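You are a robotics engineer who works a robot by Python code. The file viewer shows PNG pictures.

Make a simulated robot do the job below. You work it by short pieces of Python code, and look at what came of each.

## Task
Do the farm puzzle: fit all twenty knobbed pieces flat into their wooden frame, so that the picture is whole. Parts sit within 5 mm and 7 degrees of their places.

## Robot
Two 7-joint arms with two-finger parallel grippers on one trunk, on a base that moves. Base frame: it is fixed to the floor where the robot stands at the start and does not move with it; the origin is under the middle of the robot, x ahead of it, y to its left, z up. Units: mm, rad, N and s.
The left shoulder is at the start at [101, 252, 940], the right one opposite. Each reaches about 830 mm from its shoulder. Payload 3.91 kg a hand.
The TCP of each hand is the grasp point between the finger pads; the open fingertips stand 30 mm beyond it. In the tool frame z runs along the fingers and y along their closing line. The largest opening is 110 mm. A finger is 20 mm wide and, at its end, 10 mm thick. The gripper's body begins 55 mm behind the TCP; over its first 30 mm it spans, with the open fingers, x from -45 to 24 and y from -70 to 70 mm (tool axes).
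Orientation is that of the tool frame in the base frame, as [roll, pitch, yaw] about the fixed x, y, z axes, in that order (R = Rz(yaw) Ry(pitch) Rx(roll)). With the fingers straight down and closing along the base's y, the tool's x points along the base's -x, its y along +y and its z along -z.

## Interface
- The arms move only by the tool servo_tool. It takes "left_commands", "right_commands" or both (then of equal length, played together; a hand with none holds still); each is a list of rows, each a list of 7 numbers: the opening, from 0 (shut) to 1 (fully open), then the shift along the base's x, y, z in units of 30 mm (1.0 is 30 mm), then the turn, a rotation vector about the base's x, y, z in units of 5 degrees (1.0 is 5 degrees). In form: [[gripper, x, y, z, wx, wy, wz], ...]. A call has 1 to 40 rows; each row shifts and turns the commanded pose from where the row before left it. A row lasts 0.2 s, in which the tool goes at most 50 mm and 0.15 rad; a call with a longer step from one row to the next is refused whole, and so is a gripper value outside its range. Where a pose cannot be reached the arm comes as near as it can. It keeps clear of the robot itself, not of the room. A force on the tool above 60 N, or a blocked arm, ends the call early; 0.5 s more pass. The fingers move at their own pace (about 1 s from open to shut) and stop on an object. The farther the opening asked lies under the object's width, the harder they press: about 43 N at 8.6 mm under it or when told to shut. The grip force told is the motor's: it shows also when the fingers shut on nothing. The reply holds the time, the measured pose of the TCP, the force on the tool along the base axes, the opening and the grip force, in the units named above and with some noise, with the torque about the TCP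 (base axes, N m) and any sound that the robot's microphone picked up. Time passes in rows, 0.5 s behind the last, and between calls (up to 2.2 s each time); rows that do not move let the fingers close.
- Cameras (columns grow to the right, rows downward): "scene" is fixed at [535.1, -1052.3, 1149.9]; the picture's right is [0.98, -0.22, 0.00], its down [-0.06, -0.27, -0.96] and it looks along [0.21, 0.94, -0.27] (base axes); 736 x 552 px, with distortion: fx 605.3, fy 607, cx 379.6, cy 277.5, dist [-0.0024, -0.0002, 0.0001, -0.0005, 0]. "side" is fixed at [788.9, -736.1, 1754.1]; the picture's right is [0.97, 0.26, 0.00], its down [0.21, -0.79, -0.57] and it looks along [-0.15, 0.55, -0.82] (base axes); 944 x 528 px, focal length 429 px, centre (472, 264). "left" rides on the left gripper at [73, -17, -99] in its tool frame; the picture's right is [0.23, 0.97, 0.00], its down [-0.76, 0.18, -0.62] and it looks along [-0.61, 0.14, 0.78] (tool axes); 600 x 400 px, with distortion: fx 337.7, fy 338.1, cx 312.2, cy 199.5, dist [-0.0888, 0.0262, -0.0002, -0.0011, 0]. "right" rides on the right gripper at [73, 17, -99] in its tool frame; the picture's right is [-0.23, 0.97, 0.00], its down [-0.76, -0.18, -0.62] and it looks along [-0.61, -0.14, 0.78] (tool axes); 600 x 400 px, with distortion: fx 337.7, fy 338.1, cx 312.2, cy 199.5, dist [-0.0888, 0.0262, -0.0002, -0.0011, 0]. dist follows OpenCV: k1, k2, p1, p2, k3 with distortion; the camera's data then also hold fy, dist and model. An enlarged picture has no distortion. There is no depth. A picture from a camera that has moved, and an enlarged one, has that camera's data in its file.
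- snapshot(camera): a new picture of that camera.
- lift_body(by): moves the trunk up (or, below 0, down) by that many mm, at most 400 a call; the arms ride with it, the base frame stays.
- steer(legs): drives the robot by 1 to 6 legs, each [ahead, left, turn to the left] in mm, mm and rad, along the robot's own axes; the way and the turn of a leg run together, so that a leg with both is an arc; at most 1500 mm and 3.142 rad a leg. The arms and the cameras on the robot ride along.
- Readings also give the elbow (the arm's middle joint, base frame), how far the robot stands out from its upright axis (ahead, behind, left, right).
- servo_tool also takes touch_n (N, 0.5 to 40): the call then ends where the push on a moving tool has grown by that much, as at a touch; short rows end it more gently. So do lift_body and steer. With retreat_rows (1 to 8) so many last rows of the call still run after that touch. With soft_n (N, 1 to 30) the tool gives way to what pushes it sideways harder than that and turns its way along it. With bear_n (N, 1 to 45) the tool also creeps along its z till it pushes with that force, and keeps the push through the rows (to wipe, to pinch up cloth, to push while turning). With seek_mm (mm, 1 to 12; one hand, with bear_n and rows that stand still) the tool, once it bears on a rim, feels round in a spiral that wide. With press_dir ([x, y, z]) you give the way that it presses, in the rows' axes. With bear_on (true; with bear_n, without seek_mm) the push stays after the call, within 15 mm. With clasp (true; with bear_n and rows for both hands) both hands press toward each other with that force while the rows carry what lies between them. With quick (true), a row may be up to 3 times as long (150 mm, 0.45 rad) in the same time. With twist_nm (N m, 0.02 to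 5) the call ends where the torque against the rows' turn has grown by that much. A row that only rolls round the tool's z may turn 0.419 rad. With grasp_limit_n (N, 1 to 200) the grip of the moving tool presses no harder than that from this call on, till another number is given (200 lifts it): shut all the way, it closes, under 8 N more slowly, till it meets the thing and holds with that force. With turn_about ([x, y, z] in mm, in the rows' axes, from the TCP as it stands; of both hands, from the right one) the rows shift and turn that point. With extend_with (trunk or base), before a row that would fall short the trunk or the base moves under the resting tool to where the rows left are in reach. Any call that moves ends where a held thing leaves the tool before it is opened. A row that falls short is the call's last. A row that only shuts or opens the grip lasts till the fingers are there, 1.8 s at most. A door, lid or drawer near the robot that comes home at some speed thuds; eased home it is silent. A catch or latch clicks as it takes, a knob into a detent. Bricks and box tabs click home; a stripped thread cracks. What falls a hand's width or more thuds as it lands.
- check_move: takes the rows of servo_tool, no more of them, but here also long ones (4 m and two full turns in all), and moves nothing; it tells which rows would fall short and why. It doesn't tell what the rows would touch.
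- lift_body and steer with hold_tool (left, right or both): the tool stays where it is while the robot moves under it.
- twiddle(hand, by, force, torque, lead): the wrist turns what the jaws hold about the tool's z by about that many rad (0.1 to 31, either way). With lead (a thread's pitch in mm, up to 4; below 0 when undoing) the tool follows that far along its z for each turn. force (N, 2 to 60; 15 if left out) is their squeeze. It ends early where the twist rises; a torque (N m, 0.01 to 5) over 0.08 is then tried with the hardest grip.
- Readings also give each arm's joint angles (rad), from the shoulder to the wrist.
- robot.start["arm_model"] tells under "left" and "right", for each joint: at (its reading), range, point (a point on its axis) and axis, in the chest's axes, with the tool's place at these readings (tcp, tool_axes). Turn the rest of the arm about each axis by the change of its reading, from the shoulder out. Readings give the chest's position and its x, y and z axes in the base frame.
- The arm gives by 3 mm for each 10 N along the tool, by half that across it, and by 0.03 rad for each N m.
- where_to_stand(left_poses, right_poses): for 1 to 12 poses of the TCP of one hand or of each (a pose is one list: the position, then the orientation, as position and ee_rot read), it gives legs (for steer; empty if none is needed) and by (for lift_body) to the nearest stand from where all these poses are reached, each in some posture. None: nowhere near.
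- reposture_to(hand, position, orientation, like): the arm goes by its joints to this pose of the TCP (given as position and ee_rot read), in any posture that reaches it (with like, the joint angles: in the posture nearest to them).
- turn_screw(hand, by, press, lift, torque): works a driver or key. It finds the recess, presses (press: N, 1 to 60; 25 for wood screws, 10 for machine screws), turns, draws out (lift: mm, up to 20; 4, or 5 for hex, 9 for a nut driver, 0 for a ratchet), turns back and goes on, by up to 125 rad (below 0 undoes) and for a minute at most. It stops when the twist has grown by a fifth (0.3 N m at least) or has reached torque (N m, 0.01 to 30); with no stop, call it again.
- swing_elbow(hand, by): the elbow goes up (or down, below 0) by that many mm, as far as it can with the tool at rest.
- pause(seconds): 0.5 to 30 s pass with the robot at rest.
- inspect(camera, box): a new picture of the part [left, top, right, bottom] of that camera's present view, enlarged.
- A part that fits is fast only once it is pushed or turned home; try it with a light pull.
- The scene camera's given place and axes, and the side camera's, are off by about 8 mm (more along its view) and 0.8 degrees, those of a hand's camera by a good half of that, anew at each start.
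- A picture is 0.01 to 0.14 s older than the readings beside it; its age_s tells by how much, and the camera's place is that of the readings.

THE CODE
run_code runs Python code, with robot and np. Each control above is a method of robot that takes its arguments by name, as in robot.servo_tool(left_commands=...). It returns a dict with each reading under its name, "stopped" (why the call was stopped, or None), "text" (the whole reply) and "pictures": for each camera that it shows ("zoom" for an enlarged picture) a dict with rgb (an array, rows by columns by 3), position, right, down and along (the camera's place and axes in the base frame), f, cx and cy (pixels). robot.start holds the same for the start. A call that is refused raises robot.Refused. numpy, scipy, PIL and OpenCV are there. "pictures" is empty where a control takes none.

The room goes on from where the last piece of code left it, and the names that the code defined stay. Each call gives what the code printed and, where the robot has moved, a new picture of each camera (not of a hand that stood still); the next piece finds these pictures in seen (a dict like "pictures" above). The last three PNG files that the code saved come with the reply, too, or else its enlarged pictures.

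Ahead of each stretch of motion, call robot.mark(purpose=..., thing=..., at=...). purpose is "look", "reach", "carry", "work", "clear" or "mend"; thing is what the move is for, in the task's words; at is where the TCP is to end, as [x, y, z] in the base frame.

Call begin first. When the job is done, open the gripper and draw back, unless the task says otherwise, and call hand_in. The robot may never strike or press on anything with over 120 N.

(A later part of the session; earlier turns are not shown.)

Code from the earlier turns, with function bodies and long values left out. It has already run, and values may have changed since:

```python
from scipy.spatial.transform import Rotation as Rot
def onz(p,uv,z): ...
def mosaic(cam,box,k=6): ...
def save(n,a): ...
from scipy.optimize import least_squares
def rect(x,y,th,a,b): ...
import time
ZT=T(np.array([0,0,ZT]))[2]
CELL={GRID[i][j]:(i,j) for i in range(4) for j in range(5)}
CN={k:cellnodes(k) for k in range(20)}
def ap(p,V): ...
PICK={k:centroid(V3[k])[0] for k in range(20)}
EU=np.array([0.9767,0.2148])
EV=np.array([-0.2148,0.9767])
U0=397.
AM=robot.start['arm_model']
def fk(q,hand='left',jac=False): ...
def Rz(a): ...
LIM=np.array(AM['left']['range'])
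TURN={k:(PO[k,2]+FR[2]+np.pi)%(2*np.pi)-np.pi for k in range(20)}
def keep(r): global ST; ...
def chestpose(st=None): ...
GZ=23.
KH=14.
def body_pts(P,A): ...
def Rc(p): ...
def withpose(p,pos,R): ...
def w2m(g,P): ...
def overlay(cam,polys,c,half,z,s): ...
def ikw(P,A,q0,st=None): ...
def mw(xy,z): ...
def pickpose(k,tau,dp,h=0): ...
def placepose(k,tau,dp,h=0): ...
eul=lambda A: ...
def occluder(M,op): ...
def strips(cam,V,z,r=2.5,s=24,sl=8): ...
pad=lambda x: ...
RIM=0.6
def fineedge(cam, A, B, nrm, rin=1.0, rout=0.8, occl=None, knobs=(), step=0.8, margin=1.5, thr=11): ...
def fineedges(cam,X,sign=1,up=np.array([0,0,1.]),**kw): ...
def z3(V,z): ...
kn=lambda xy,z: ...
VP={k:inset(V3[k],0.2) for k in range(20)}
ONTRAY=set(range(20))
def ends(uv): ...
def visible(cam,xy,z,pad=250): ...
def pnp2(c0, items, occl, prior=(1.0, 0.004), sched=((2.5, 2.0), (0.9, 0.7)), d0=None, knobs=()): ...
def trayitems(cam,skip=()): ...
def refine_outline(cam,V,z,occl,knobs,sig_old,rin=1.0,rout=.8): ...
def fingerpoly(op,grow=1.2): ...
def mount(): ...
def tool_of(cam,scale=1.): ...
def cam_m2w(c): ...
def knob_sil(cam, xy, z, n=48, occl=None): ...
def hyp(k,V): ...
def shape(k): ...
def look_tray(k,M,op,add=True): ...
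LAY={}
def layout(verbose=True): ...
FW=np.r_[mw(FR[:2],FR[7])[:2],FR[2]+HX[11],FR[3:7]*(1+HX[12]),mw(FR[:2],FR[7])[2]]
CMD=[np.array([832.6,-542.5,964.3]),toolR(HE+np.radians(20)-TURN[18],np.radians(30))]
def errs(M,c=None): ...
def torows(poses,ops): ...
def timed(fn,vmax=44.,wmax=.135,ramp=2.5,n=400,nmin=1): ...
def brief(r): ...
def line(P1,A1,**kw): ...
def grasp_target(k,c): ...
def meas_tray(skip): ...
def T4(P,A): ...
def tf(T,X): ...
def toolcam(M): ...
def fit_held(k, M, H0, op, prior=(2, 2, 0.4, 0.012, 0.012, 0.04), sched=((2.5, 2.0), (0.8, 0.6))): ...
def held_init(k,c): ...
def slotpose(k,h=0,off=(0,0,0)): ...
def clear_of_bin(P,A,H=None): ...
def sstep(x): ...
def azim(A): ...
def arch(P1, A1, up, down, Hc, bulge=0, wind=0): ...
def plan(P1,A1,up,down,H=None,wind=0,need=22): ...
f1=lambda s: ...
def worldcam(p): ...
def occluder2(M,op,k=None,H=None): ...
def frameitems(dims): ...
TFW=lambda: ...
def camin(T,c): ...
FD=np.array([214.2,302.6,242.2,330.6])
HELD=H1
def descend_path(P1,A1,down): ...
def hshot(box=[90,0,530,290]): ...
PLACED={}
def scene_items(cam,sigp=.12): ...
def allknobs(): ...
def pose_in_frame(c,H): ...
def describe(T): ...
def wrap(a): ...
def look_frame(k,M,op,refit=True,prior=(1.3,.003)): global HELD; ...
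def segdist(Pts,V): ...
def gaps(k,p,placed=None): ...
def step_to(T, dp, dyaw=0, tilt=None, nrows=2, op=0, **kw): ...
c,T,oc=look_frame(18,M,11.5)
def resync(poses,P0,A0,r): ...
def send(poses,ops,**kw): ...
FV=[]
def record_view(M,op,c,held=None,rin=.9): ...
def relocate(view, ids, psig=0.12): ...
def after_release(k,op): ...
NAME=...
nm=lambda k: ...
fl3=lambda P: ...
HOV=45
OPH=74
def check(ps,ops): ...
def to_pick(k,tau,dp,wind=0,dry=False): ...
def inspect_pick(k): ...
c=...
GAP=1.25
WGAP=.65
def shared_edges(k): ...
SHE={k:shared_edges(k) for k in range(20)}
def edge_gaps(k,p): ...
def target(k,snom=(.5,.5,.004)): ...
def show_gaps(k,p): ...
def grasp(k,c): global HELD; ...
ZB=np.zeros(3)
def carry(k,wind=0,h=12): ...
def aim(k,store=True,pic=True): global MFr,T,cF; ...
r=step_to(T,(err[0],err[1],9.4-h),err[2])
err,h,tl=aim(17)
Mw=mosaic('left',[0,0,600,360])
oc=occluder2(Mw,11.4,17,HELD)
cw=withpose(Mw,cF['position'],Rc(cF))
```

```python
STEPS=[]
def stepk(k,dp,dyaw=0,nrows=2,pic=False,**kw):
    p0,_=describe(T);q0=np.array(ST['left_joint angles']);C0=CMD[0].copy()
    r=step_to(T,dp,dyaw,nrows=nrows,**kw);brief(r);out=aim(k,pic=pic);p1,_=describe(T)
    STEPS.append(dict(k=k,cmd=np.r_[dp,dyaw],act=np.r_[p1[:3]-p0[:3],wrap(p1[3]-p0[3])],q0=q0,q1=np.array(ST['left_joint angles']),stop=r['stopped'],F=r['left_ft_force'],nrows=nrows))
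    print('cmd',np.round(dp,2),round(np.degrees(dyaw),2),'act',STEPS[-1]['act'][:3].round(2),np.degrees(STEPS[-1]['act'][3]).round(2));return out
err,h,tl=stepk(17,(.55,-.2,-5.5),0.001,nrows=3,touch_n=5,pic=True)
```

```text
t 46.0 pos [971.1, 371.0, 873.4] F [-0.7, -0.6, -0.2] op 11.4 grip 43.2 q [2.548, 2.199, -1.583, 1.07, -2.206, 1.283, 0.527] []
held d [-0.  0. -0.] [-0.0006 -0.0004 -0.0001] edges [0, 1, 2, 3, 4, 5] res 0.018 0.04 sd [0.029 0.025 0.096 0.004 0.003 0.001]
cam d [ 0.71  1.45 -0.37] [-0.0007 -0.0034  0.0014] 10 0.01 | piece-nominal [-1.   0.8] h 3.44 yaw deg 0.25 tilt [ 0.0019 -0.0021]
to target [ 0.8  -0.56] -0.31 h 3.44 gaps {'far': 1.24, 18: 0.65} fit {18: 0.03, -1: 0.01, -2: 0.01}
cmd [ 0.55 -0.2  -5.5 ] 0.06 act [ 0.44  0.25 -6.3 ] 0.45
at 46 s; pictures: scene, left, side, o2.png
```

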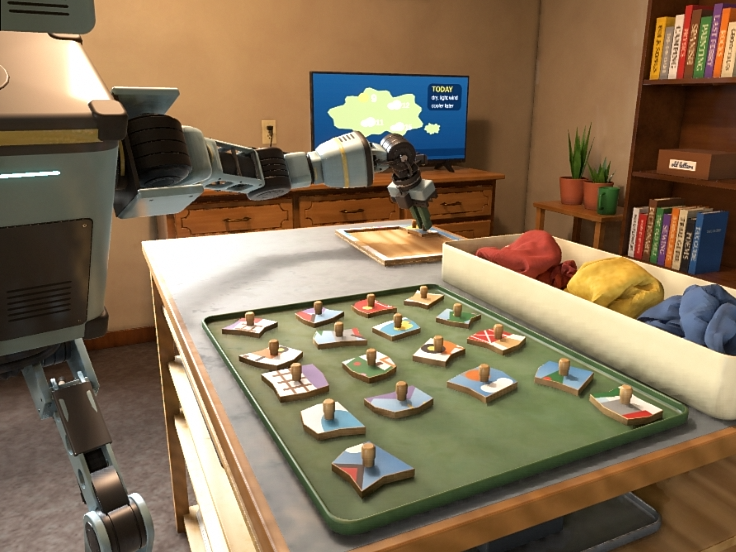

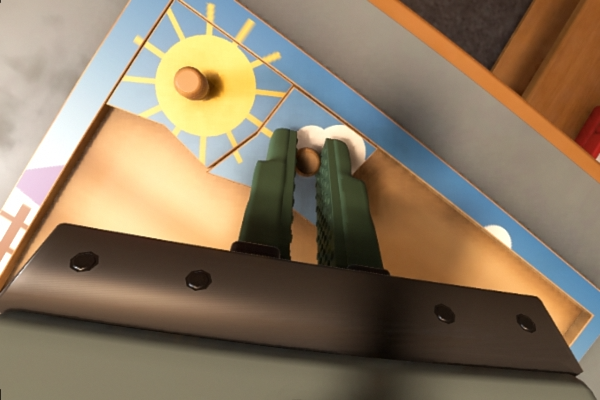

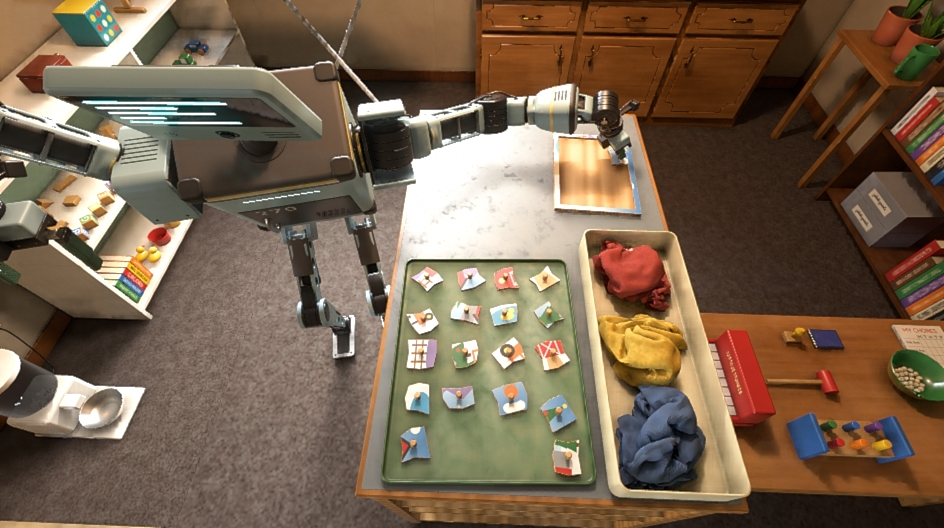

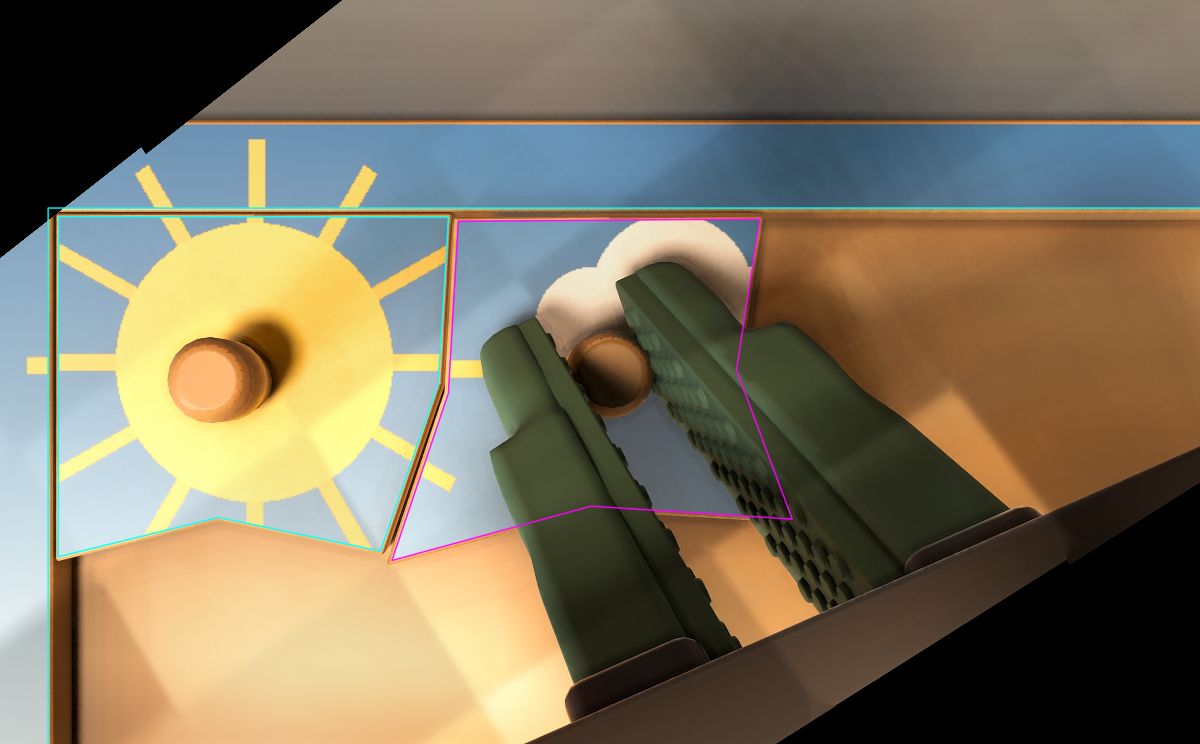

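```python
err,h,tl=stepk(17,(.7,-.35,-3.5),np.radians(-.25),nrows=2,touch_n=5,pic=True);print(show_gaps(17,describe(T)[0][[0,1,3]]))
```

```text
t 46.8 pos [972.7, 371.4, 869.8] F [0.0, -0.5, 1.6] op 11.4 grip 42.8 q [2.553, 2.197, -1.595, 1.065, -2.206, 1.272, 0.531] []
held d [ 0. -0. -0.] [-0.0006 -0.0002 -0.0001] edges [0, 1, 2, 3, 4, 5] res 0.017 0.03 sd [0.029 0.025 0.095 0.004 0.003 0.001]
cam d [ 0.93  0.42 -0.64] [ 0.0004 -0.0018  0.002 ] 10 0.01 | piece-nominal [0.04 0.53] h 0.39 yaw deg 0.24 tilt [ 0.0015 -0.0017]
to target [-0.24 -0.28] -0.29 h 0.39 gaps {'far': 0.21, 18: 0.87} fit {18: 0.03, -1: 0.01, -2: 0.01}
cmd [ 0.7  -0.35 -3.5 ] -0.25 act [ 1.04 -0.28 -3.06] -0.02
[('far', [0.23, 0.52]), (18, [0.87, 0.96]), (18, [0.98, 1.16])]
at 47 s; pictures: scene, left, side, o2.png
```

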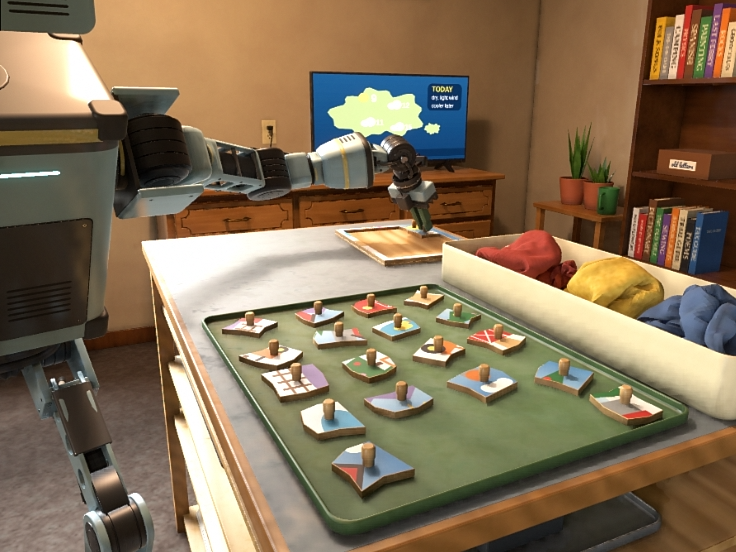

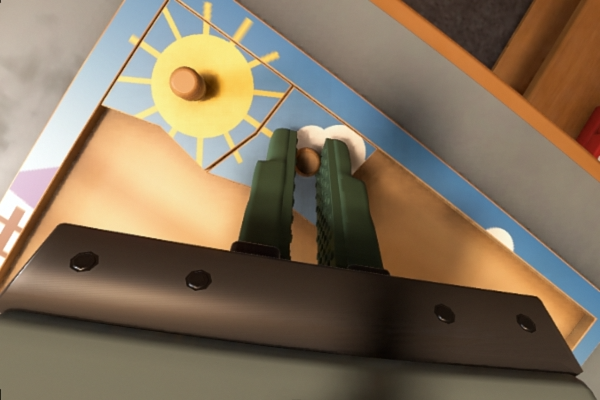

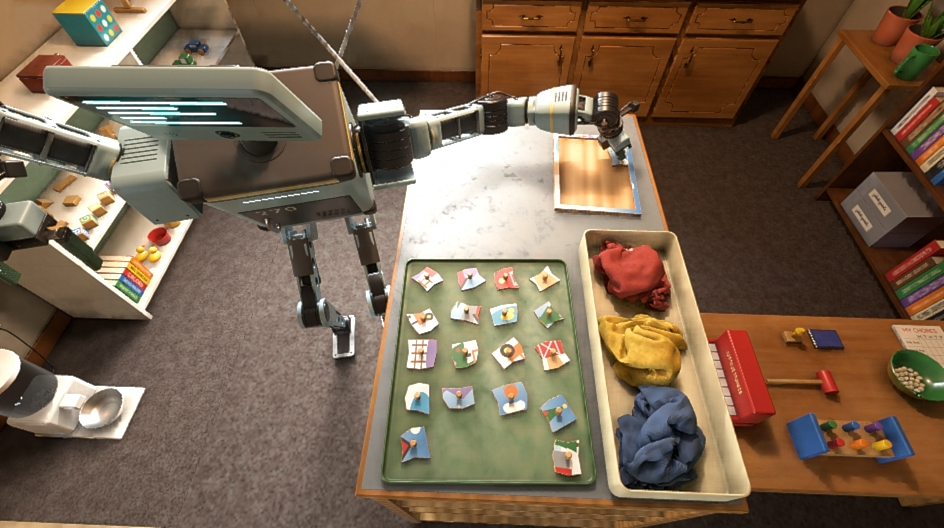

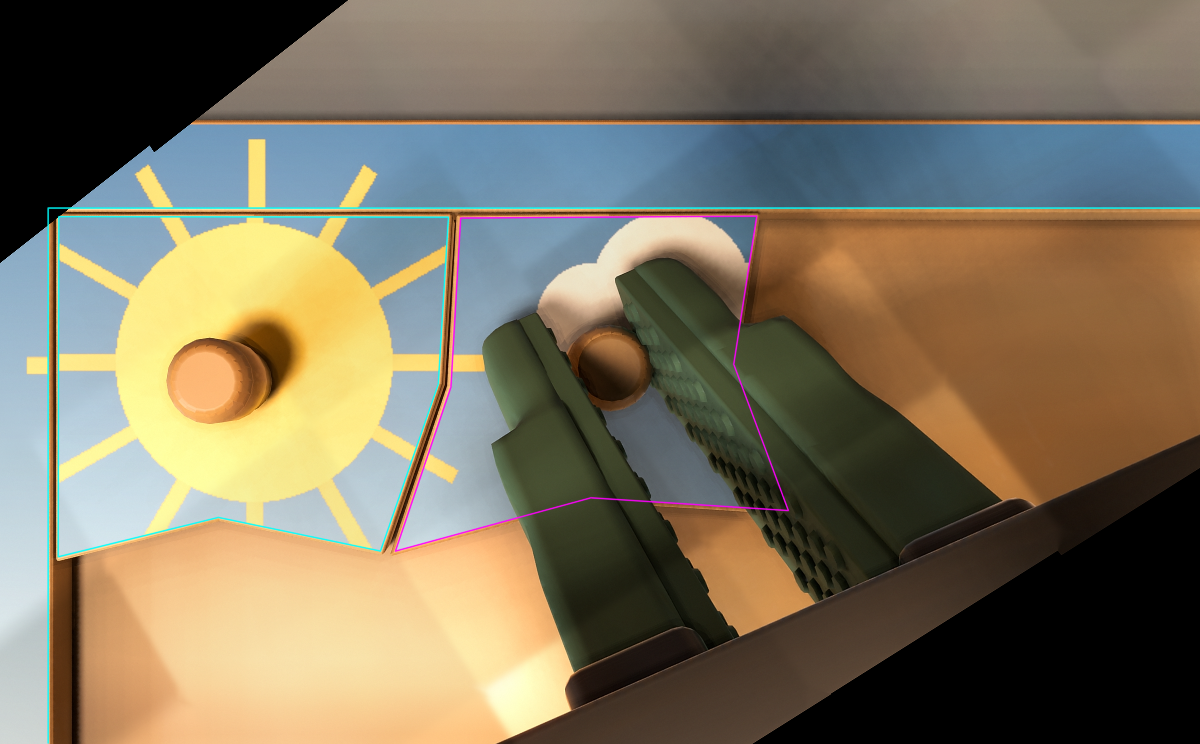

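```python
def release(k):
    p,_=describe(T);PLACED[k]=p[[0,1,3]].copy();PLACED[k][2]=LAY['PO'][k][2]+wrap(p[3]-LAY['PO'][k][2])
    robot.mark(purpose='clear',thing=nm(k),at=fl3(CMD[0]+[0,0,36]))
    r=send([tuple(CMD)],[26]);brief(r);op=r['left_opening']
    M=mosaic('left',[0,0,600,340]);cf0=camin(TFW(),worldcam(M));oc=occluder(M,op)
    c,d,n,e,J=pnp2(cf0,scene_items(cf0),oc,prior=(1.3,.003),sched=((3,3),(1.2,1.),(.6,.5)),knobs=allknobs())
    v=record_view(M,op,c);nb=[k]+[q for q in PLACED if q!=k and max(abs(CELL[q][0]-CELL[k][0]),abs(CELL[q][1]-CELL[k][1]))<=1]
    c2,dd,e=relocate(v,[k]);PLACED[k]=PLACED[k]+dd.get(k,0);v['cam']=c2;FV.append(v)
    res={int(q):round(float(np.abs(e[v['ob'][:,0]==q]).mean()),2) for q in set(v['ob'][:,0])}
    print('released',k,'moved',np.round(dd.get(k,0),3),'fit',res,'off nominal',(PLACED[k]-LAY['PO'][k])[:2].round(2),np.degrees(wrap(PLACED[k][2]-LAY['PO'][k][2])).round(2),gaps(k,PLACED[k]))
    cw=withpose(M,c2['position'],Rc(c2));pol=[(ap(PLACED[q],shape(q)),0,(0,255,255)) for q in PLACED]+[(rect(0,0,0,*FD[:2]),0,(0,255,255))]
    save('o3.png',np.rot90(overlay(cw,pol,PLACED[k][:2],(62,100),0,5)))
    return cw
cw=release(17)
if to_pick(16,30,-25): M,c=inspect_pick(16)
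```

```text
t 47.3 pos [972.4, 371.6, 869.6] F [-0.1, 0.1, -0.3] op 26.4 grip 0.0 q [2.553, 2.201, -1.593, 1.068, -2.203, 1.271, 0.52] []
released 17 moved [-0.245 -0.161 -0.002] fit {17: 0.04, 18: 0.06, -1: 0.03, -2: 0.03} off nominal [-0.2   0.37] 0.09 {'far': 0.52, 18: 1.1}
arch 55 40 turn -24 rows 27 clear 43.0
CHECK: left hand would fall short: row 23, 24, 25, 26 (row 23: joint 2 at its end (1 is at the shoulder); short by 30.0 mm and 0.017 rad; another posture of the arm reaches the last pose; with extend_with the robot looks for a place from which the rows are in reach)
at 47 s; pictures: scene, left, side, o3.png
```

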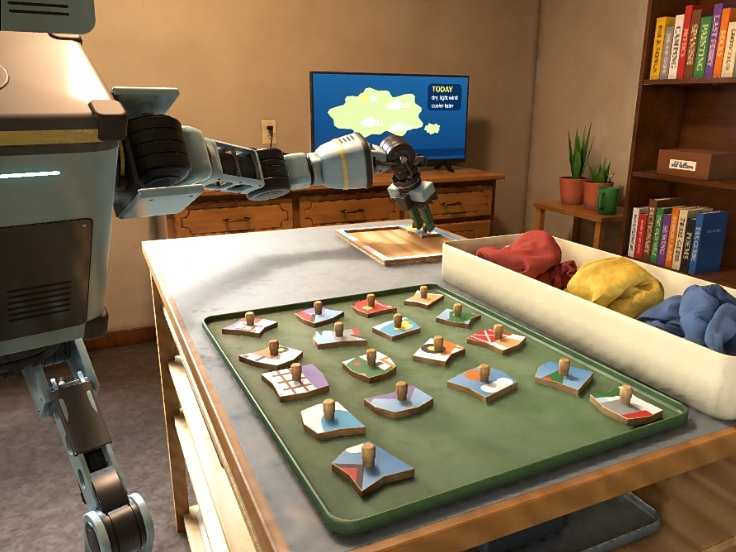

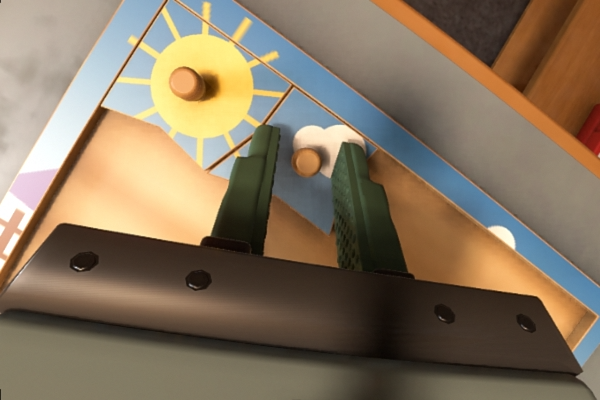

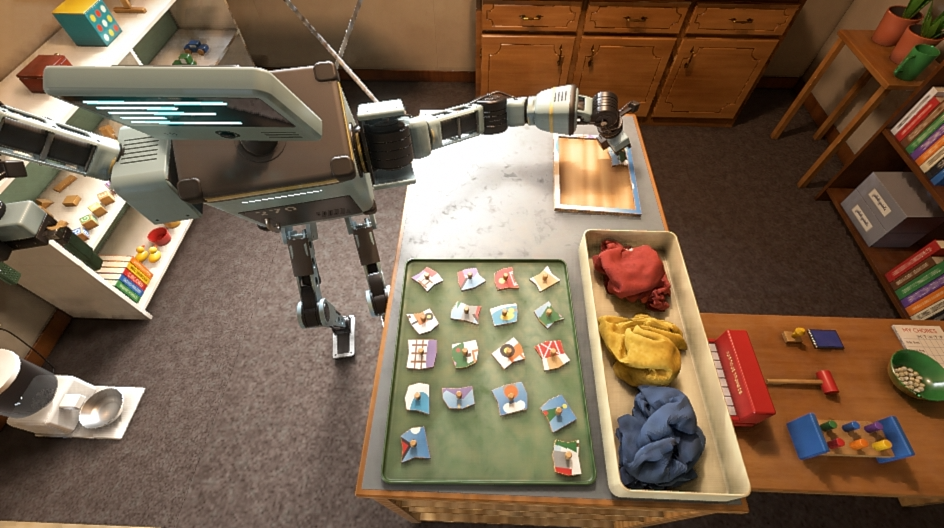

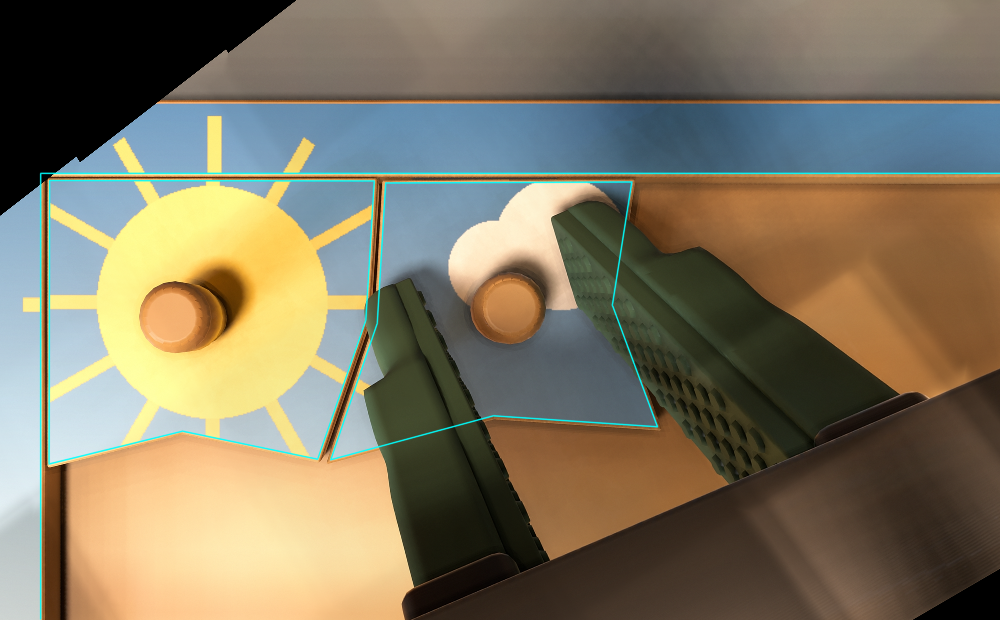

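```python
def wfk(q):
    c,R=chestpose();p,a=fk(np.array(q));return R@p+c,R@a
def simq(q,poses,sub=2,W=None):
    c,R=chestpose();q=np.array(q,float);out=[];W=np.ones(7) if W is None else W
    for P1,A1 in poses:
        P=R.T@(P1-c);A=R.T@A1
        for _ in range(4):
            p,a,J,pts=fk(q,jac=True);e=np.r_[(P-p)/300,Rot.from_matrix(A@a.T).as_rotvec()];J=J.copy();J[:3]/=300
            q=q+W*(J.T@np.linalg.solve((J*W)@J.T+1e-4*np.eye(6),e))
        out.append(np.r_[q,(R@pts[3]+c)])
    return np.array(out)
sav=[CMD[0].copy(),CMD[1].copy()]
for qa,qb,args in(([2.452,2.18,-1.553,0.852,-2.075,1.169,0.353],[2.147,0.721,-1.569,1.199,-1.574,1.061,0.026],(36,15,55,40)),([2.07,0.716,-1.574,1.18,-1.593,0.99,0.0],[2.541,2.187,-1.559,1.063,-2.206,1.299,0.511],(45,45,95,40))):
    CMD[0],CMD[1]=wfk(qa);fn,da=arch(*wfk(qb),*args);o=simq(qa,[fn(s) for s in np.linspace(0,1,60)]);print(o[-1].round(2),qb);print(o[::10].round(2))
CMD[0],CMD[1]=sav
ps,ss=plan(*pickpose(16,30,-25,HOV),36,15);print(simq(ST['left_joint angles'],ps)[::3].round(2))
```

```text
[ 2.1500e+00  7.2000e-01 -1.5800e+00  1.2000e+00 -1.5700e+00  1.0600e+00
  3.0000e-02  6.9952e+02 -1.4479e+02  1.0751e+03] [2.147, 0.721, -1.569, 1.199, -1.574, 1.061, 0.026]
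[[ 2.45000e+00  2.18000e+00 -1.55000e+00  8.50000e-01 -2.08000e+00
   1.17000e+00  3.50000e-01  5.90940e+02  2.78490e+02  1.01628e+03]
 [ 2.36000e+00  2.25000e+00 -1.43000e+00  1.09000e+00 -2.06000e+00
   1.30000e+00  4.10000e-01  5.69100e+02  2.94640e+02  1.02991e+03]
 [ 2.38000e+00  2.41000e+00 -1.43000e+00  1.87000e+00 -1.96000e+00
   1.49000e+00  5.70000e-01  5.19850e+02  3.16020e+02  1.01595e+03]
 [ 2.39000e+00  2.02000e+00 -1.49000e+00  2.28000e+00 -1.84000e+00
   1.52000e+00  8.00000e-01  6.31490e+02  2.49280e+02  1.04093e+03]
 [ 2.31000e+00  1.28000e+00 -1.60000e+00  1.93000e+00 -1.78000e+00
   1.27000e+00  6.50000e-01  7.34380e+02  3.73900e+01  1.09091e+03]
 [ 2.20000e+00  7.90000e-01 -1.58000e+00  1.30000e+00 -1.59000e+00
   1.10000e+00  1.20000e-01  7.08600e+02 -1.24360e+02  1.08811e+03]]
[ 2.5400e+00  2.1900e+00 -1.5600e+00  1.0600e+00 -2.2000e+00  1.3000e+00
  5.1000e-01  5.9137e+02  2.7503e+02  1.0020e+03] [2.541, 2.187, -1.559, 1.063, -2.206, 1.299, 0.511]
[[ 2.07000e+00  7.20000e-01 -1.57000e+00  1.18000e+00 -1.59000e+00
   9.90000e-01 -0.00000e+00  6.98590e+02 -1.45950e+02  1.05329e+03]
 [ 2.20000e+00  8.10000e-01 -1.56000e+00  1.33000e+00 -1.60000e+00
   1.11000e+00  1.30000e-01  7.11950e+02 -1.16570e+02  1.08640e+03]
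 [ 2.36000e+00  1.29000e+00 -1.57000e+00  1.92000e+00 -1.75000e+00
   1.34000e+00  6.60000e-01  7.33430e+02  4.28700e+01  1.09638e+03]
 [ 2.49000e+00  1.93000e+00 -1.43000e+00  2.20000e+00 -1.80000e+00
   1.68000e+00  8.10000e-01  6.52650e+02  2.27360e+02  1.04157e+03]
 [ 2.47000e+00  2.27000e+00 -1.35000e+00  1.81000e+00 -2.02000e+00
   1.68000e+00  6.10000e-01  5.64470e+02  2.94090e+02  1.01088e+03]
 [ 2.44000e+00  2.18000e+00 -1.38000e+00  1.17000e+00 -2.19000e+00
   1.45000e+00  5.00000e-01  5.88970e+02  2.80970e+02  1.02242e+03]]
arch 55 40 turn -24 rows 27 clear 43.0
[[ 2.54000e+00  2.20000e+00 -1.58000e+00  1.07000e+00 -2.20000e+00
   1.28000e+00  5.20000e-01  5.89120e+02  2.75990e+02  9.99560e+02]
 [ 2.48000e+00  2.26000e+00 -1.48000e+00  1.39000e+00 -2.21000e+00
   1.47000e+00  6.70000e-01  5.68260e+02  2.90730e+02  1.00534e+03]
 [ 2.50000e+00  2.31000e+00 -1.51000e+00  1.87000e+00 -2.19000e+00
   1.70000e+00  9.90000e-01  5.55780e+02  2.95850e+02  9.97460e+02]
 [ 2.53000e+00  2.18000e+00 -1.57000e+00  2.18000e+00 -2.13000e+00
   1.90000e+00  1.34000e+00  5.93780e+02  2.73870e+02  1.00430e+03]
 [ 2.56000e+00  1.86000e+00 -1.69000e+00  2.32000e+00 -1.99000e+00
   2.03000e+00  1.77000e+00  6.68940e+02  2.06740e+02  1.03798e+03]
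 [ 2.53000e+00  1.42000e+00 -1.77000e+00  2.25000e+00 -1.83000e+00
   2.00000e+00  2.14000e+00  7.26020e+02  8.63900e+01  1.09458e+03]
 [ 2.46000e+00  1.00000e+00 -1.78000e+00  2.00000e+00 -1.77000e+00
   1.92000e+00  2.28000e+00  7.25720e+02 -4.97600e+01  1.12989e+03]
 [ 2.38000e+00  6.10000e-01 -1.77000e+00  1.58000e+00 -1.78000e+00
   1.84000e+00  2.21000e+00  6.77420e+02 -1.69960e+02  1.13488e+03]
 [ 2.27000e+00  1.70000e-01 -1.78000e+00  9.10000e-01 -1.82000e+00
   1.72000e+00  1.95000e+00  5.75480e+02 -2.74790e+02  1.11149e+03]]
at 47 s; pictures: none, as the robot has not moved
```

```python
np.set_printoptions(suppress=True,linewidth=200)
_m=AM['left'];_pt=np.array(_m['point']);_ax=np.array(_m['axis']);_ax/=np.linalg.norm(_ax,axis=1,keepdims=True);_at=np.array(_m['at']);_tcp=np.array(_m['tcp']);_ta=np.array(_m['tool_axes']).T
_K=np.array([[[0,-a[2],a[1]],[a[2],0,-a[0]],[-a[1],a[0],0]] for a in _ax]);_K2=_K@_K
def fkb(Q):
    n=len(Q);R=np.tile(np.eye(3),(n,1,1));t=np.zeros((n,3));pts=[];axs=[]
    for i in range(7):
        pts.append(R@_pt[i]+t);axs.append(R@_ax[i]);th=(Q[:,i]-_at[i])[:,None,None];Ri=np.eye(3)+np.sin(th)*_K[i]+(1-np.cos(th))*_K2[i]
        t=np.einsum('nij,nj->ni',R,_pt[i]-Ri@_pt[i])+t;R=R@Ri
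    P=R@_tcp+t;pts=np.stack(pts,1);axs=np.stack(axs,1)
    return P,R@_ta,np.concatenate([np.cross(axs,P[:,None]-pts)/300,axs],2).transpose(0,2,1),pts
def simb(Q,Ps,As,ch):
    # batch of paths: Ps (n,m,3), As (n,m,3,3)
    c,R=ch;Q=Q.copy();out=[];el=[];er=[]
    for j in range(Ps.shape[1]):
        P=(Ps[:,j]-c)@R;A=R.T@As[:,j]
        for _ in range(3):
            p,a,J,pts=fkb(Q);e=np.c_[(P-p)/300,Rot.from_matrix(A@a.transpose(0,2,1)).as_rotvec()]
            dq=(J.transpose(0,2,1)@np.linalg.solve(J@J.transpose(0,2,1)+1e-4*np.eye(6),e[...,None]))[...,0];Q=Q+np.clip(dq,-.4,.4)
        out.append(Q.copy());el.append(pts[:,3]@R.T+c);er.append(np.abs(e).max(1))
    return np.stack(out,1),np.stack(el,1),np.stack(er,1)
def swing(q,dz,ch):
    c,R=ch;q=np.array(q,float);p0,a0,J,pts=fk(q,jac=True);z0=(R@pts[3])[2]
    for _ in range(300):
        p,a,J,pts=fk(q,jac=True);z=(R@pts[3])[2]
        if abs(z-z0-dz)<1.5: break
        J=J.copy();J[:3]/=300;n=np.linalg.svd(J)[2][-1];z2=(R@fk(q+1e-3*n,jac=True)[3][3])[2]
        q=q+n*.012*np.sign((z2-z)*(z0+dz-z))+np.linalg.pinv(J)@np.r_[(p0-p)/300,Rot.from_matrix(a0@a.T).as_rotvec()]
    return q
def archv(P0,A0,P1,A1,up,down,Hc,bulge,wind,s):
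    K0=P0+A0[:,2]*GZ;K1=P1+A1[:,2]*GZ;a0,a1=azim(A0),azim(A1);da=wrap(a1-a0)+2*np.pi*wind
    B0,B1=Rz(-a0)@A0,Rz(-a1)@A1;rv=Rot.from_matrix(B1@B0.T).as_rotvec();w=sstep((s-.08)/.84);z0=K0[2]+up;z1=K1[2]+down
    z=z0+(z1-z0)*w+Hc*np.sin(np.pi*np.clip((s-.04)/.92,0,1))**1.5-up*(1-np.clip(s/.14,0,1))**1.6-down*(1-np.clip((1-s)/.14,0,1))**1.6
    xy=K0[:2]+(K1[:2]-K0[:2])*w[:,None]-EU*bulge*np.sin(np.pi*w)[:,None]
    A=(Rot.from_rotvec(np.outer(a0+da*w,[0,0,1]))*Rot.from_rotvec(np.outer(w,rv))).as_matrix()@B0
    return np.c_[xy,z]-A[:,:,2]*GZ,A,da
_BODY=body_pts(np.zeros(3),np.eye(3));_TIPS=np.array([[x,y,30] for x in(-10,10) for y in(-45,45)]);_th=np.linspace(0,2*np.pi,16);_DISK=np.c_[48*np.cos(_th),48*np.sin(_th),np.full(16,-8.)]
def clearv(Ps,As,H):
    L=np.vstack([_BODY,_TIPS] if H is None else [_BODY,tf(H,_DISK)]);Q=Ps[:,None]+np.einsum('mij,lj->mli',As,L);u=Q[...,:2]@EU-U0;v=Q[...,:2]@EV;z=Q[...,2]
    d1=np.sqrt(np.maximum(453-u,0)**2+np.maximum(v+185,0)**2+np.maximum(z-897,0)**2);d2=np.sqrt(np.maximum(480-u,0)**2+np.maximum(v+210,0)**2+np.maximum(z-942,0)**2)
    return np.minimum(d1,d2).min(1)
ARCHES=((15,0),(35,0),(55,0),(55,40),(75,0),(75,40),(95,0),(95,40),(120,0),(95,80),(120,80),(120,120))
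def bestarch(P0,A0,P1,A1,up,down,H,wind,need=22,maxb=999):
    s=np.linspace(0,1,70)
    for Hc,b in ARCHES:
        if b>maxb: continue
        Ps,As,da=archv(P0,A0,P1,A1,up,down,Hc,b,wind,s);cl=clearv(Ps,As,H)
        if cl[6:-6].min()>=min(need,cl[0],cl[-1]): break
    return Hc,b,cl.min(),da
def search(k,q,start,ch,taus=(10,15,20,25,30),dps=range(-70,81,10),top=6,q_end_z=1090):
    opts=[];PP=[];AA=[];s=np.linspace(0,1,26)[1:];TURN[k]=wrap(LAY['PO'][k][2]+FW[2])
    for tau in taus:
      for dp in dps:
        Ph,B=pickpose(k,tau,dp,HOV);Pk,_=pickpose(k,tau,dp,0);H=np.linalg.inv(T4(Pk,B))@T4(mw(PICK[k],ZT),np.eye(3));Tt=slotpose(k,4)@np.linalg.inv(H)
        sh=ch[0]+ch[1]@[20,252,0]
        if max(np.linalg.norm(Pk-190*B[:,2]-sh),np.linalg.norm(Tt[:3,3]-190*Tt[:3,2]-sh))>632: continue
        cb=clearv(Pk[None],B[None],None)[0]
        if cb<16: continue
        d1=wrap(azim(B)-azim(start[1]));d2=wrap(azim(Tt[:3,:3])-azim(B))
        for w1 in {0,-int(np.sign(d1))} if abs(d1)>1.6 else {0}:
          for w2 in {0,-int(np.sign(d2))} if abs(d2)>1.6 else {0}:
            a1=bestarch(*start,Ph,B,36,15,None,w1);a2=bestarch(Pk,B,Tt[:3,3],Tt[:3,:3],45,50,H,w2)
            P1,A1,_=archv(*start,Ph,B,36,15,a1[0],a1[1],w1,s);P2,A2,_=archv(Pk,B,Tt[:3,3],Tt[:3,:3],45,50,a2[0],a2[1],w2,s)
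            PP.append(np.vstack([P1,Pk,P2]));AA.append(np.vstack([A1,B[None],A2]));opts.append(dict(tau=tau,dp=dp,w1=w1,w2=w2,cb=round(float(cb)),turn=(round(np.degrees(a1[3])),round(np.degrees(a2[3])))))
    if not opts: return []
    Q,EL,ER=simb(np.tile(np.array(q,float),(len(opts),1)),np.array(PP),np.array(AA),ch)
    for i,o in enumerate(opts):
        mg=np.minimum(Q[i]-LIM[:,0],LIM[:,1]-Q[i]).min(0);mg[3]=min(LIM[3,1]-Q[i,:,3].max(),Q[i,:,3].min()-.45);mg[5]=min(mg[5],Q[i,:,5].min()-.2)
        o.update(margin=round(float(mg.min()),2),j=int(mg.argmin())+1,q=Q[i,-1],end=(PP[i][-1],AA[i][-1]),ez=(int(EL[i,:,2].min()),int(EL[i,-1,2])),j4=(round(float(Q[i,25,3]),2),round(float(Q[i,-1,3]),2)),err=float(ER[i].max()))
        o['cost']=8*max(0,.15-mg.min())*10+(30-o['tau'])*.025+abs(o['dp']-10)*.006+sum(max(0,abs(t)-130) for t in o['turn'])*.006+max(0,990-o['ez'][0])*.03+abs(o['ez'][1]-q_end_z)*.002+sum(max(0,.9-v) for v in o['j4'])*2+max(0,30-o['cb'])*.05+(o['err']>.02)*50
    opts.sort(key=lambda o:o['cost']);return opts[:top]
def shw(o): return {a:(round(b,2) if isinstance(b,float) else b) for a,b in o.items() if a not in('q','end','err')}
ch=chestpose();t0=time.time()
for dz in(0,60,120):
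    q=swing(ST['left_joint angles'],dz,ch);start=(CMD[0].copy(),CMD[1].copy());print('elbow +',dz,q.round(2))
    for k in(16,14,15,13):
        o=search(k,q,start,ch)
        if not o: print(k,'none');continue
        print(k,shw(o[0]));q=o[0]['q'];start=o[0]['end']
print(time.time()-t0)
```

```text
elbow + 0 [ 2.55  2.2  -1.59  1.07 -2.2   1.27  0.52]
16 {'tau': 30, 'dp': -50, 'w1': 0, 'w2': 0, 'cb': 326, 'turn': (-49, -21), 'margin': 0.11, 'j': 4, 'ez': (971, 1015), 'j4': (1.16, 0.56), 'cost': np.float64(4.63)}
14 {'tau': 20, 'dp': -30, 'w1': 0, 'w2': 0, 'cb': 83, 'turn': (-50, 70), 'margin': 0.12, 'j': 4, 'ez': (989, 989), 'j4': (1.31, 0.97), 'cost': np.float64(2.8)}
15 {'tau': 20, 'dp': -70, 'w1': 0, 'w2': 0, 'cb': 29, 'turn': (-8, -32), 'margin': 0.11, 'j': 1, 'ez': (995, 1012), 'j4': (0.89, 0.72), 'cost': np.float64(4.9)}
13 {'tau': 30, 'dp': -20, 'w1': 0, 'w2': 0, 'cb': 194, 'turn': (-27, 77), 'margin': 0.07, 'j': 1, 'ez': (923, 964), 'j4': (1.73, 0.9), 'cost': np.float64(9.08)}
elbow + 60 [ 2.18  2.19 -1.68  1.07 -1.87  1.06  0.63]
16 {'tau': 30, 'dp': -50, 'w1': 0, 'w2': 0, 'cb': 326, 'turn': (-49, -21), 'margin': -0.01, 'j': 6, 'ez': (1015, 1044), 'j4': (1.16, 0.56), 'cost': np.float64(13.97)}
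14 {'tau': 30, 'dp': 10, 'w1': 0, 'w2': 0, 'cb': 115, 'turn': (-10, 70), 'margin': 0.12, 'j': 4, 'ez': (990, 1092), 'j4': (1.58, 1.33), 'cost': np.float64(2.08)}
15 {'tau': 30, 'dp': -50, 'w1': 0, 'w2': 0, 'cb': 40, 'turn': (-28, -32), 'margin': 0.15, 'j': 6, 'ez': (997, 1063), 'j4': (0.99, 1.07), 'cost': 0.41}
13 {'tau': 15, 'dp': 10, 'w1': 0, 'w2': 0, 'cb': 210, 'turn': (-17, 77), 'margin': 0.12, 'j': 2, 'ez': (974, 1088), 'j4': (1.56, 0.76), 'cost': np.float64(3.43)}
elbow + 120 [ 1.79  2.15 -1.76  1.07 -1.49  0.82  0.67]
16 {'tau': 30, 'dp': -50, 'w1': 0, 'w2': 0, 'cb': 326, 'turn': (-49, -21), 'margin': -0.27, 'j': 6, 'ez': (962, 1059), 'j4': (1.16, 0.56), 'cost': np.float64(85.39)}
14 {'tau': 30, 'dp': 20, 'w1': 0, 'w2': 0, 'cb': 121, 'turn': (0, 70), 'margin': 0.12, 'j': 4, 'ez': (1067, 1136), 'j4': (1.57, 1.32), 'cost': np.float64(2.23)}
15 {'tau': 30, 'dp': -70, 'w1': 0, 'w2': 0, 'cb': 28, 'turn': (-58, -32), 'margin': 0.13, 'j': 6, 'ez': (958, 1073), 'j4': (1.13, 0.76), 'cost': np.float64(3.7)}
13 {'tau': 20, 'dp': -20, 'w1': 0, 'w2': 0, 'cb': 195, 'turn': (-27, 77), 'margin': 0.05, 'j': 2, 'ez': (946, 1088), 'j4': (1.6, 0.7), 'cost': np.float64(10.03)}
25.838184356689453
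at 47 s; pictures: none, as the robot has not moved
```

```python
def archv(P0,A0,P1,A1,up,down,Hc,bulge,wind,s,lead=0):
    K0=P0+A0[:,2]*GZ;K1=P1+A1[:,2]*GZ;a0,a1=azim(A0),azim(A1);da=wrap(a1-a0)+2*np.pi*wind
    B0,B1=Rz(-a0)@A0,Rz(-a1)@A1;rv=Rot.from_matrix(B1@B0.T).as_rotvec();w=sstep((s-.08)/.84);z0=K0[2]+up;z1=K1[2]+down
    z=z0+(z1-z0)*w+Hc*np.sin(np.pi*np.clip((s-.04)/.92,0,1))**1.3-up*(1-np.clip(s/.14,0,1))**1.6-down*(1-np.clip((1-s)/.14,0,1))**1.6
    d=K1[:2]-K0[:2];nr=np.array([d[1],-d[0]])/np.linalg.norm(d);nr=nr*np.sign(nr@EU)
    xy=K0[:2]+d*w[:,None]-nr*bulge*np.sin(np.pi*w)[:,None];wy=w+lead*np.sin(np.pi*w)/np.pi
    A=(Rot.from_rotvec(np.outer(a0+da*wy,[0,0,1]))*Rot.from_rotvec(np.outer(w,rv))).as_matrix()@B0
    return np.c_[xy,z]-A[:,:,2]*GZ,A,da
S50=np.linspace(0,1,50);S22=np.linspace(0,1,23)[1:]
def variants(P0,A0,P1,A1,up,down,H,bulges=(40,0,-60,-120),leads=(0,-.9,.9)):
    out=[];d=wrap(azim(A1)-azim(A0))
    for wind in ({0,-int(np.sign(d))} if abs(d)>1.8 else {0}):
        for b in bulges:
            for Hc in(15,40,65,90,115,140,None):
                if Hc is None: break
                Ps,As,da=archv(P0,A0,P1,A1,up,down,Hc,b,wind,S50);cl=clearv(Ps,As,H)
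                if cl[4:-4].min()>=min(24,cl[0],cl[-1]): break
            if Hc is None: continue
            for lead in (leads if abs(da)>.7 else (0,)):
                Ps,As,da=archv(P0,A0,P1,A1,up,down,Hc,b,wind,S22,lead)
                if lead and clearv(Ps,As,H)[2:-2].min()<min(20,cl[0],cl[-1]): continue
                dP=np.linalg.norm(np.diff(np.vstack([P0,Ps]),axis=0),axis=1);dA=np.abs(da)*np.diff(np.r_[0,(lambda w:w+lead*np.sin(np.pi*w)/np.pi)(sstep((S22-.08)/.84))])
                out.append(dict(par=(up,down,Hc,b,wind),lead=lead,Ps=Ps,As=As,da=round(np.degrees(da)),rows=float(np.maximum(dP/46,dA/.14).sum())))
    return out
def margins(Q):
    mg=np.minimum(Q-LIM[:,0],LIM[:,1]-Q).min(1);mg[:,3]=np.minimum(LIM[3,1]-Q[:,:,3].max(1),Q[:,:,3].min(1)-.35);mg[:,5]=np.minimum(mg[:,5],Q[:,:,5].min(1)-.2);return mg
def pathcost(V,Q,EL,ER,zend):
    mg=margins(Q)
    return (np.maximum(0,.2-mg)**2).sum(1)*120+np.array([v['rows'] for v in V])*.05+np.maximum(0,985-EL[:,:,2].min(1))*.03+np.abs(EL[:,-1,2]-zend)*.003+np.maximum(0,.9-Q[:,-1,3])*2+(ER.max(1)>.03)*50,mg
def search(k,q,start,ch,taus=(10,20,30),dps=range(-70,81,15),top=4):
    TURN[k]=wrap(LAY['PO'][k][2]+FW[2]);sh=ch[0]+ch[1]@[20,252,0];G=[];V1=[]
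    for tau in taus:
      for dp in dps:
        Ph,B=pickpose(k,tau,dp,HOV);Pk,_=pickpose(k,tau,dp,0);H=np.linalg.inv(T4(Pk,B))@T4(mw(PICK[k],ZT),np.eye(3));Tt=slotpose(k,4)@np.linalg.inv(H)
        ds=np.linalg.norm(Pk-190*B[:,2]-sh),np.linalg.norm(Tt[:3,3]-190*Tt[:3,2]-sh);cb=clearv(Pk[None],B[None],None)[0]
        if max(ds)>632 or min(ds)<275 or cb<16: continue
        vs=variants(*start,Ph,B,36,15,None)
        for v in vs: v['g']=len(G);v['Ps']=np.vstack([v['Ps'],Pk]);v['As']=np.vstack([v['As'],B[None]])
        V1+=vs;G.append(dict(tau=tau,dp=dp,Pk=Pk,B=B,H=H,Tt=Tt,cb=cb))
    if not V1: return []
    Q,EL,ER=simb(np.tile(np.array(q,float),(len(V1),1)),np.array([v['Ps'] for v in V1]),np.array([v['As'] for v in V1]),ch);c1,m1=pathcost(V1,Q,EL,ER,1090)
    V2=[];Q0=[]
    for gi,g in enumerate(G):
        idx=sorted([i for i,v in enumerate(V1) if v['g']==gi],key=lambda i:c1[i])[:2]
        if not idx or c1[idx[0]]>c1.min()+8: continue
        vs=variants(g['Pk'],g['B'],g['Tt'][:3,3],g['Tt'][:3,:3],45,50,g['H'])
        for i in idx:
            for v in vs: V2.append(dict(v,i=i,g=gi));Q0.append(Q[i,-1])
    if not V2: return []
    Q2,EL2,ER2=simb(np.array(Q0),np.array([v['Ps'] for v in V2]),np.array([v['As'] for v in V2]),ch);c2,m2=pathcost(V2,Q2,EL2,ER2,1070);out=[]
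    for j,v in enumerate(V2):
        g=G[v['g']];i=v['i'];mg=np.minimum(m1[i],m2[j])
        out.append(dict(tau=g['tau'],dp=g['dp'],go=V1[i]['par']+(V1[i]['lead'],),back=v['par']+(v['lead'],),turn=(V1[i]['da'],v['da']),cb=round(float(g['cb'])),margin=round(float(mg.min()),2),j=int(mg.argmin())+1,ez=(int(min(EL[i,:,2].min(),EL2[j,:,2].min())),int(EL2[j,-1,2])),j4=(round(float(Q[i,-1,3]),2),round(float(Q2[j,-1,3]),2)),
            cost=float(c1[i]+c2[j]+(30-g['tau'])*.03+abs(g['dp']-10)*.005+max(0,30-g['cb'])*.05),q=Q2[j,-1],end=(v['Ps'][-1],v['As'][-1])))
    out.sort(key=lambda o:o['cost']);return out[:top]
t0=time.time()
for dz in(0,50):
    q=swing(ST['left_joint angles'],dz,ch);start=(CMD[0].copy(),CMD[1].copy());print('elbow +',dz,q.round(2))
    for k in(16,14,15,13):
        o=search(k,q,start,ch)
        if not o: print(k,'none');continue
        print(k,shw(o[0]));q=o[0]['q'];start=o[0]['end']
print(time.time()-t0)
```

```text
elbow + 0 [ 2.55  2.2  -1.59  1.07 -2.2   1.27  0.52]
16 {'tau': 30, 'dp': -40, 'go': (36, 15, 115, -120, 0, 0), 'back': (45, 50, 115, -60, 0, 0), 'turn': (-39, -21), 'cb': 332, 'margin': 0.13, 'j': 6, 'ez': (999, 999), 'j4': (1.04, 0.79), 'cost': 3.92}
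14 {'tau': 30, 'dp': 20, 'go': (36, 15, 90, 0, 0, 0), 'back': (45, 50, 115, 0, 0, -0.9), 'turn': (-10, 70), 'cb': 121, 'margin': 0.27, 'j': 6, 'ez': (990, 990), 'j4': (1.57, 1.32), 'cost': 2.25}
15 none
13 {'tau': 20, 'dp': 5, 'go': (36, 15, 115, -60, 0, 0), 'back': (45, 50, 65, 0, 0, -0.9), 'turn': (-92, 77), 'cb': 210, 'margin': 0.19, 'j': 6, 'ez': (991, 998), 'j4': (1.64, 0.9), 'cost': 2.67}
elbow + 50 [ 2.24  2.19 -1.67  1.07 -1.92  1.1   0.62]
16 {'tau': 20, 'dp': -40, 'go': (36, 15, 15, 40, 0, 0), 'back': (45, 50, 115, -120, 0, 0), 'turn': (-39, -21), 'cb': 319, 'margin': 0.11, 'j': 6, 'ez': (1030, 1030), 'j4': (0.95, 0.6), 'cost': 5.03}
14 {'tau': 30, 'dp': 5, 'go': (36, 15, 90, 0, 0, 0), 'back': (45, 50, 115, 0, 0, -0.9), 'turn': (-25, 70), 'cb': 111, 'margin': 0.25, 'j': 4, 'ez': (993, 993), 'j4': (1.58, 1.32), 'cost': 2.23}
15 none
13 {'tau': 20, 'dp': 5, 'go': (36, 15, 65, 40, 0, 0), 'back': (45, 50, 65, 0, 0, -0.9), 'turn': (-77, 77), 'cb': 210, 'margin': 0.18, 'j': 6, 'ez': (987, 996), 'j4': (1.64, 0.9), 'cost': 2.67}
20.874308347702026
at 47 s; pictures: none, as the robot has not moved
```

```python
_variants=variants
def variants(P0,A0,P1,A1,up,down,H,**kw):
    v=_variants(P0,A0,P1,A1,up,down,H,**kw)
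    if len(v)<4: v=v+(_variants(P0,A0,P1,A1,up+40,down,H,**kw) if H is not None else _variants(P0,A0,P1,A1,up,down+40,H,**kw))
    return v
def mkpath(P1,A1,par):
    P0,A0=CMD[0].copy(),CMD[1].copy();n=300;sg=np.linspace(0,1,n+1);Ps,As,da=archv(P0,A0,P1,A1,*par[:5],sg,par[5])
    def fn(s):
        p,a,_=archv(P0,A0,P1,A1,*par[:5],np.array([s]),par[5]);return p[0],a[0]
    ss=timed(fn,vmax=lambda s:np.where((s<.1)|(s>.9),20.,46.),wmax=.14,ramp=2.0,n=200);ps=[fn(s) for s in ss]
    o=simq(ST['left_joint angles'],ps);print('path',par,'turn',round(np.degrees(da)),'rows',len(ps),'margin',margins(o[None,:,:7]).min().round(2),'elbow',o[:,9].min().round())
    return ps,ss
def sendlong(ps,ops):
    ops=list(ops)
    if len(ps)>40: raise RuntimeError('too many rows')
    if not check(ps,ops): return None
    return send(ps,ops)
PLAN={}
def to_pick(k,o=None,**kw):
    if o is None:
        os_=search(k,ST['left_joint angles'],(CMD[0].copy(),CMD[1].copy()),chestpose(),**kw)
        if not os_: print('no plan');return False
        o=os_[0]
    print(k,shw(o));PLAN[k]=o
    if o['margin']<.06: print('poor plan');return False
    ps,ss=mkpath(*pickpose(k,o['tau'],o['dp'],HOV),o['go']);o0=ST['left_opening'];ops=o0+(OPH-o0)*sstep((ss-.2)/.4)
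    robot.mark(purpose='reach',thing=nm(k),at=fl3(pickpose(k,o['tau'],o['dp'])[0]))
    r=sendlong(ps,ops)
    if r is None: return False
    brief(r);return r['stopped'] is None
def carry(k,h=12):
    tg=target(k);Tt=T4(np.r_[ap(FW[:3],tg[:2]),FW[7]+h]+ZB,Rz(tg[2]+FW[2]))@np.linalg.inv(HELD)
    V=variants(CMD[0],CMD[1],Tt[:3,3],Tt[:3,:3],45,42,HELD)
    Q,EL,ER=simb(np.tile(np.array(ST['left_joint angles'],float),(len(V),1)),np.array([v['Ps'] for v in V]),np.array([v['As'] for v in V]),chestpose());cst,mg=pathcost(V,Q,EL,ER,1070);v=V[int(cst.argmin())]
    ps,ss=mkpath(Tt[:3,3],Tt[:3,:3],v['par']+(v['lead'],))
    robot.mark(purpose='carry',thing=nm(k),at=fl3(Tt[:3,3]-[0,0,h]))
    r=sendlong(ps,[0]*len(ps))
    if r is None: return False
    brief(r);print('elbow',r['left_elbow']);return r['stopped'] is None
FW[7]+=1.0
if to_pick(16,taus=(25,30),dps=range(-50,-9,10)): M,c=inspect_pick(16)
```

```text
16 {'tau': 30, 'dp': -50, 'go': (36, 15, 65, 0, 0, 0.9), 'back': (45, 50, 115, -60, 0, 0), 'turn': (-49, -21), 'cb': 326, 'margin': 0.21, 'j': 6, 'ez': (996, 1008), 'j4': (1.16, 0.57), 'cost': 3.61}
path (36, 15, 65, 0, 0, 0.9) turn -49 rows 27 margin 0.22 elbow 1000.0
t 53.1 pos [619.9, -571.1, 911.6] F [-0.2, 0.2, -0.2] op 73.1 grip 0.1 q [2.206, 0.316, -1.681, 1.171, -1.991, 1.576, 1.676] []
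pnp [-0.06 -0.45  1.19] [0.0034 0.001  0.0009] 17 0.125 knob moved [-0.17 -0.12] seen-model [ 0.06 -0.06] [(31, 0.03, 0.03), (28, 0.14, -0.06), (29, 0.08, -0.01), (33, -0.19, -0.03), (32, 0.17, -0.07), (73, 0.27, 0.09), (26, -0.2, -0.38)]
cam-cmd [0.32 1.34 0.35] [ 0.0024 -0.002   0.0039] seen-cmd [0.15 1.3  1.51] [ 0.0058 -0.001   0.0048]
at 53 s; pictures: scene, left, side, o1.png
```

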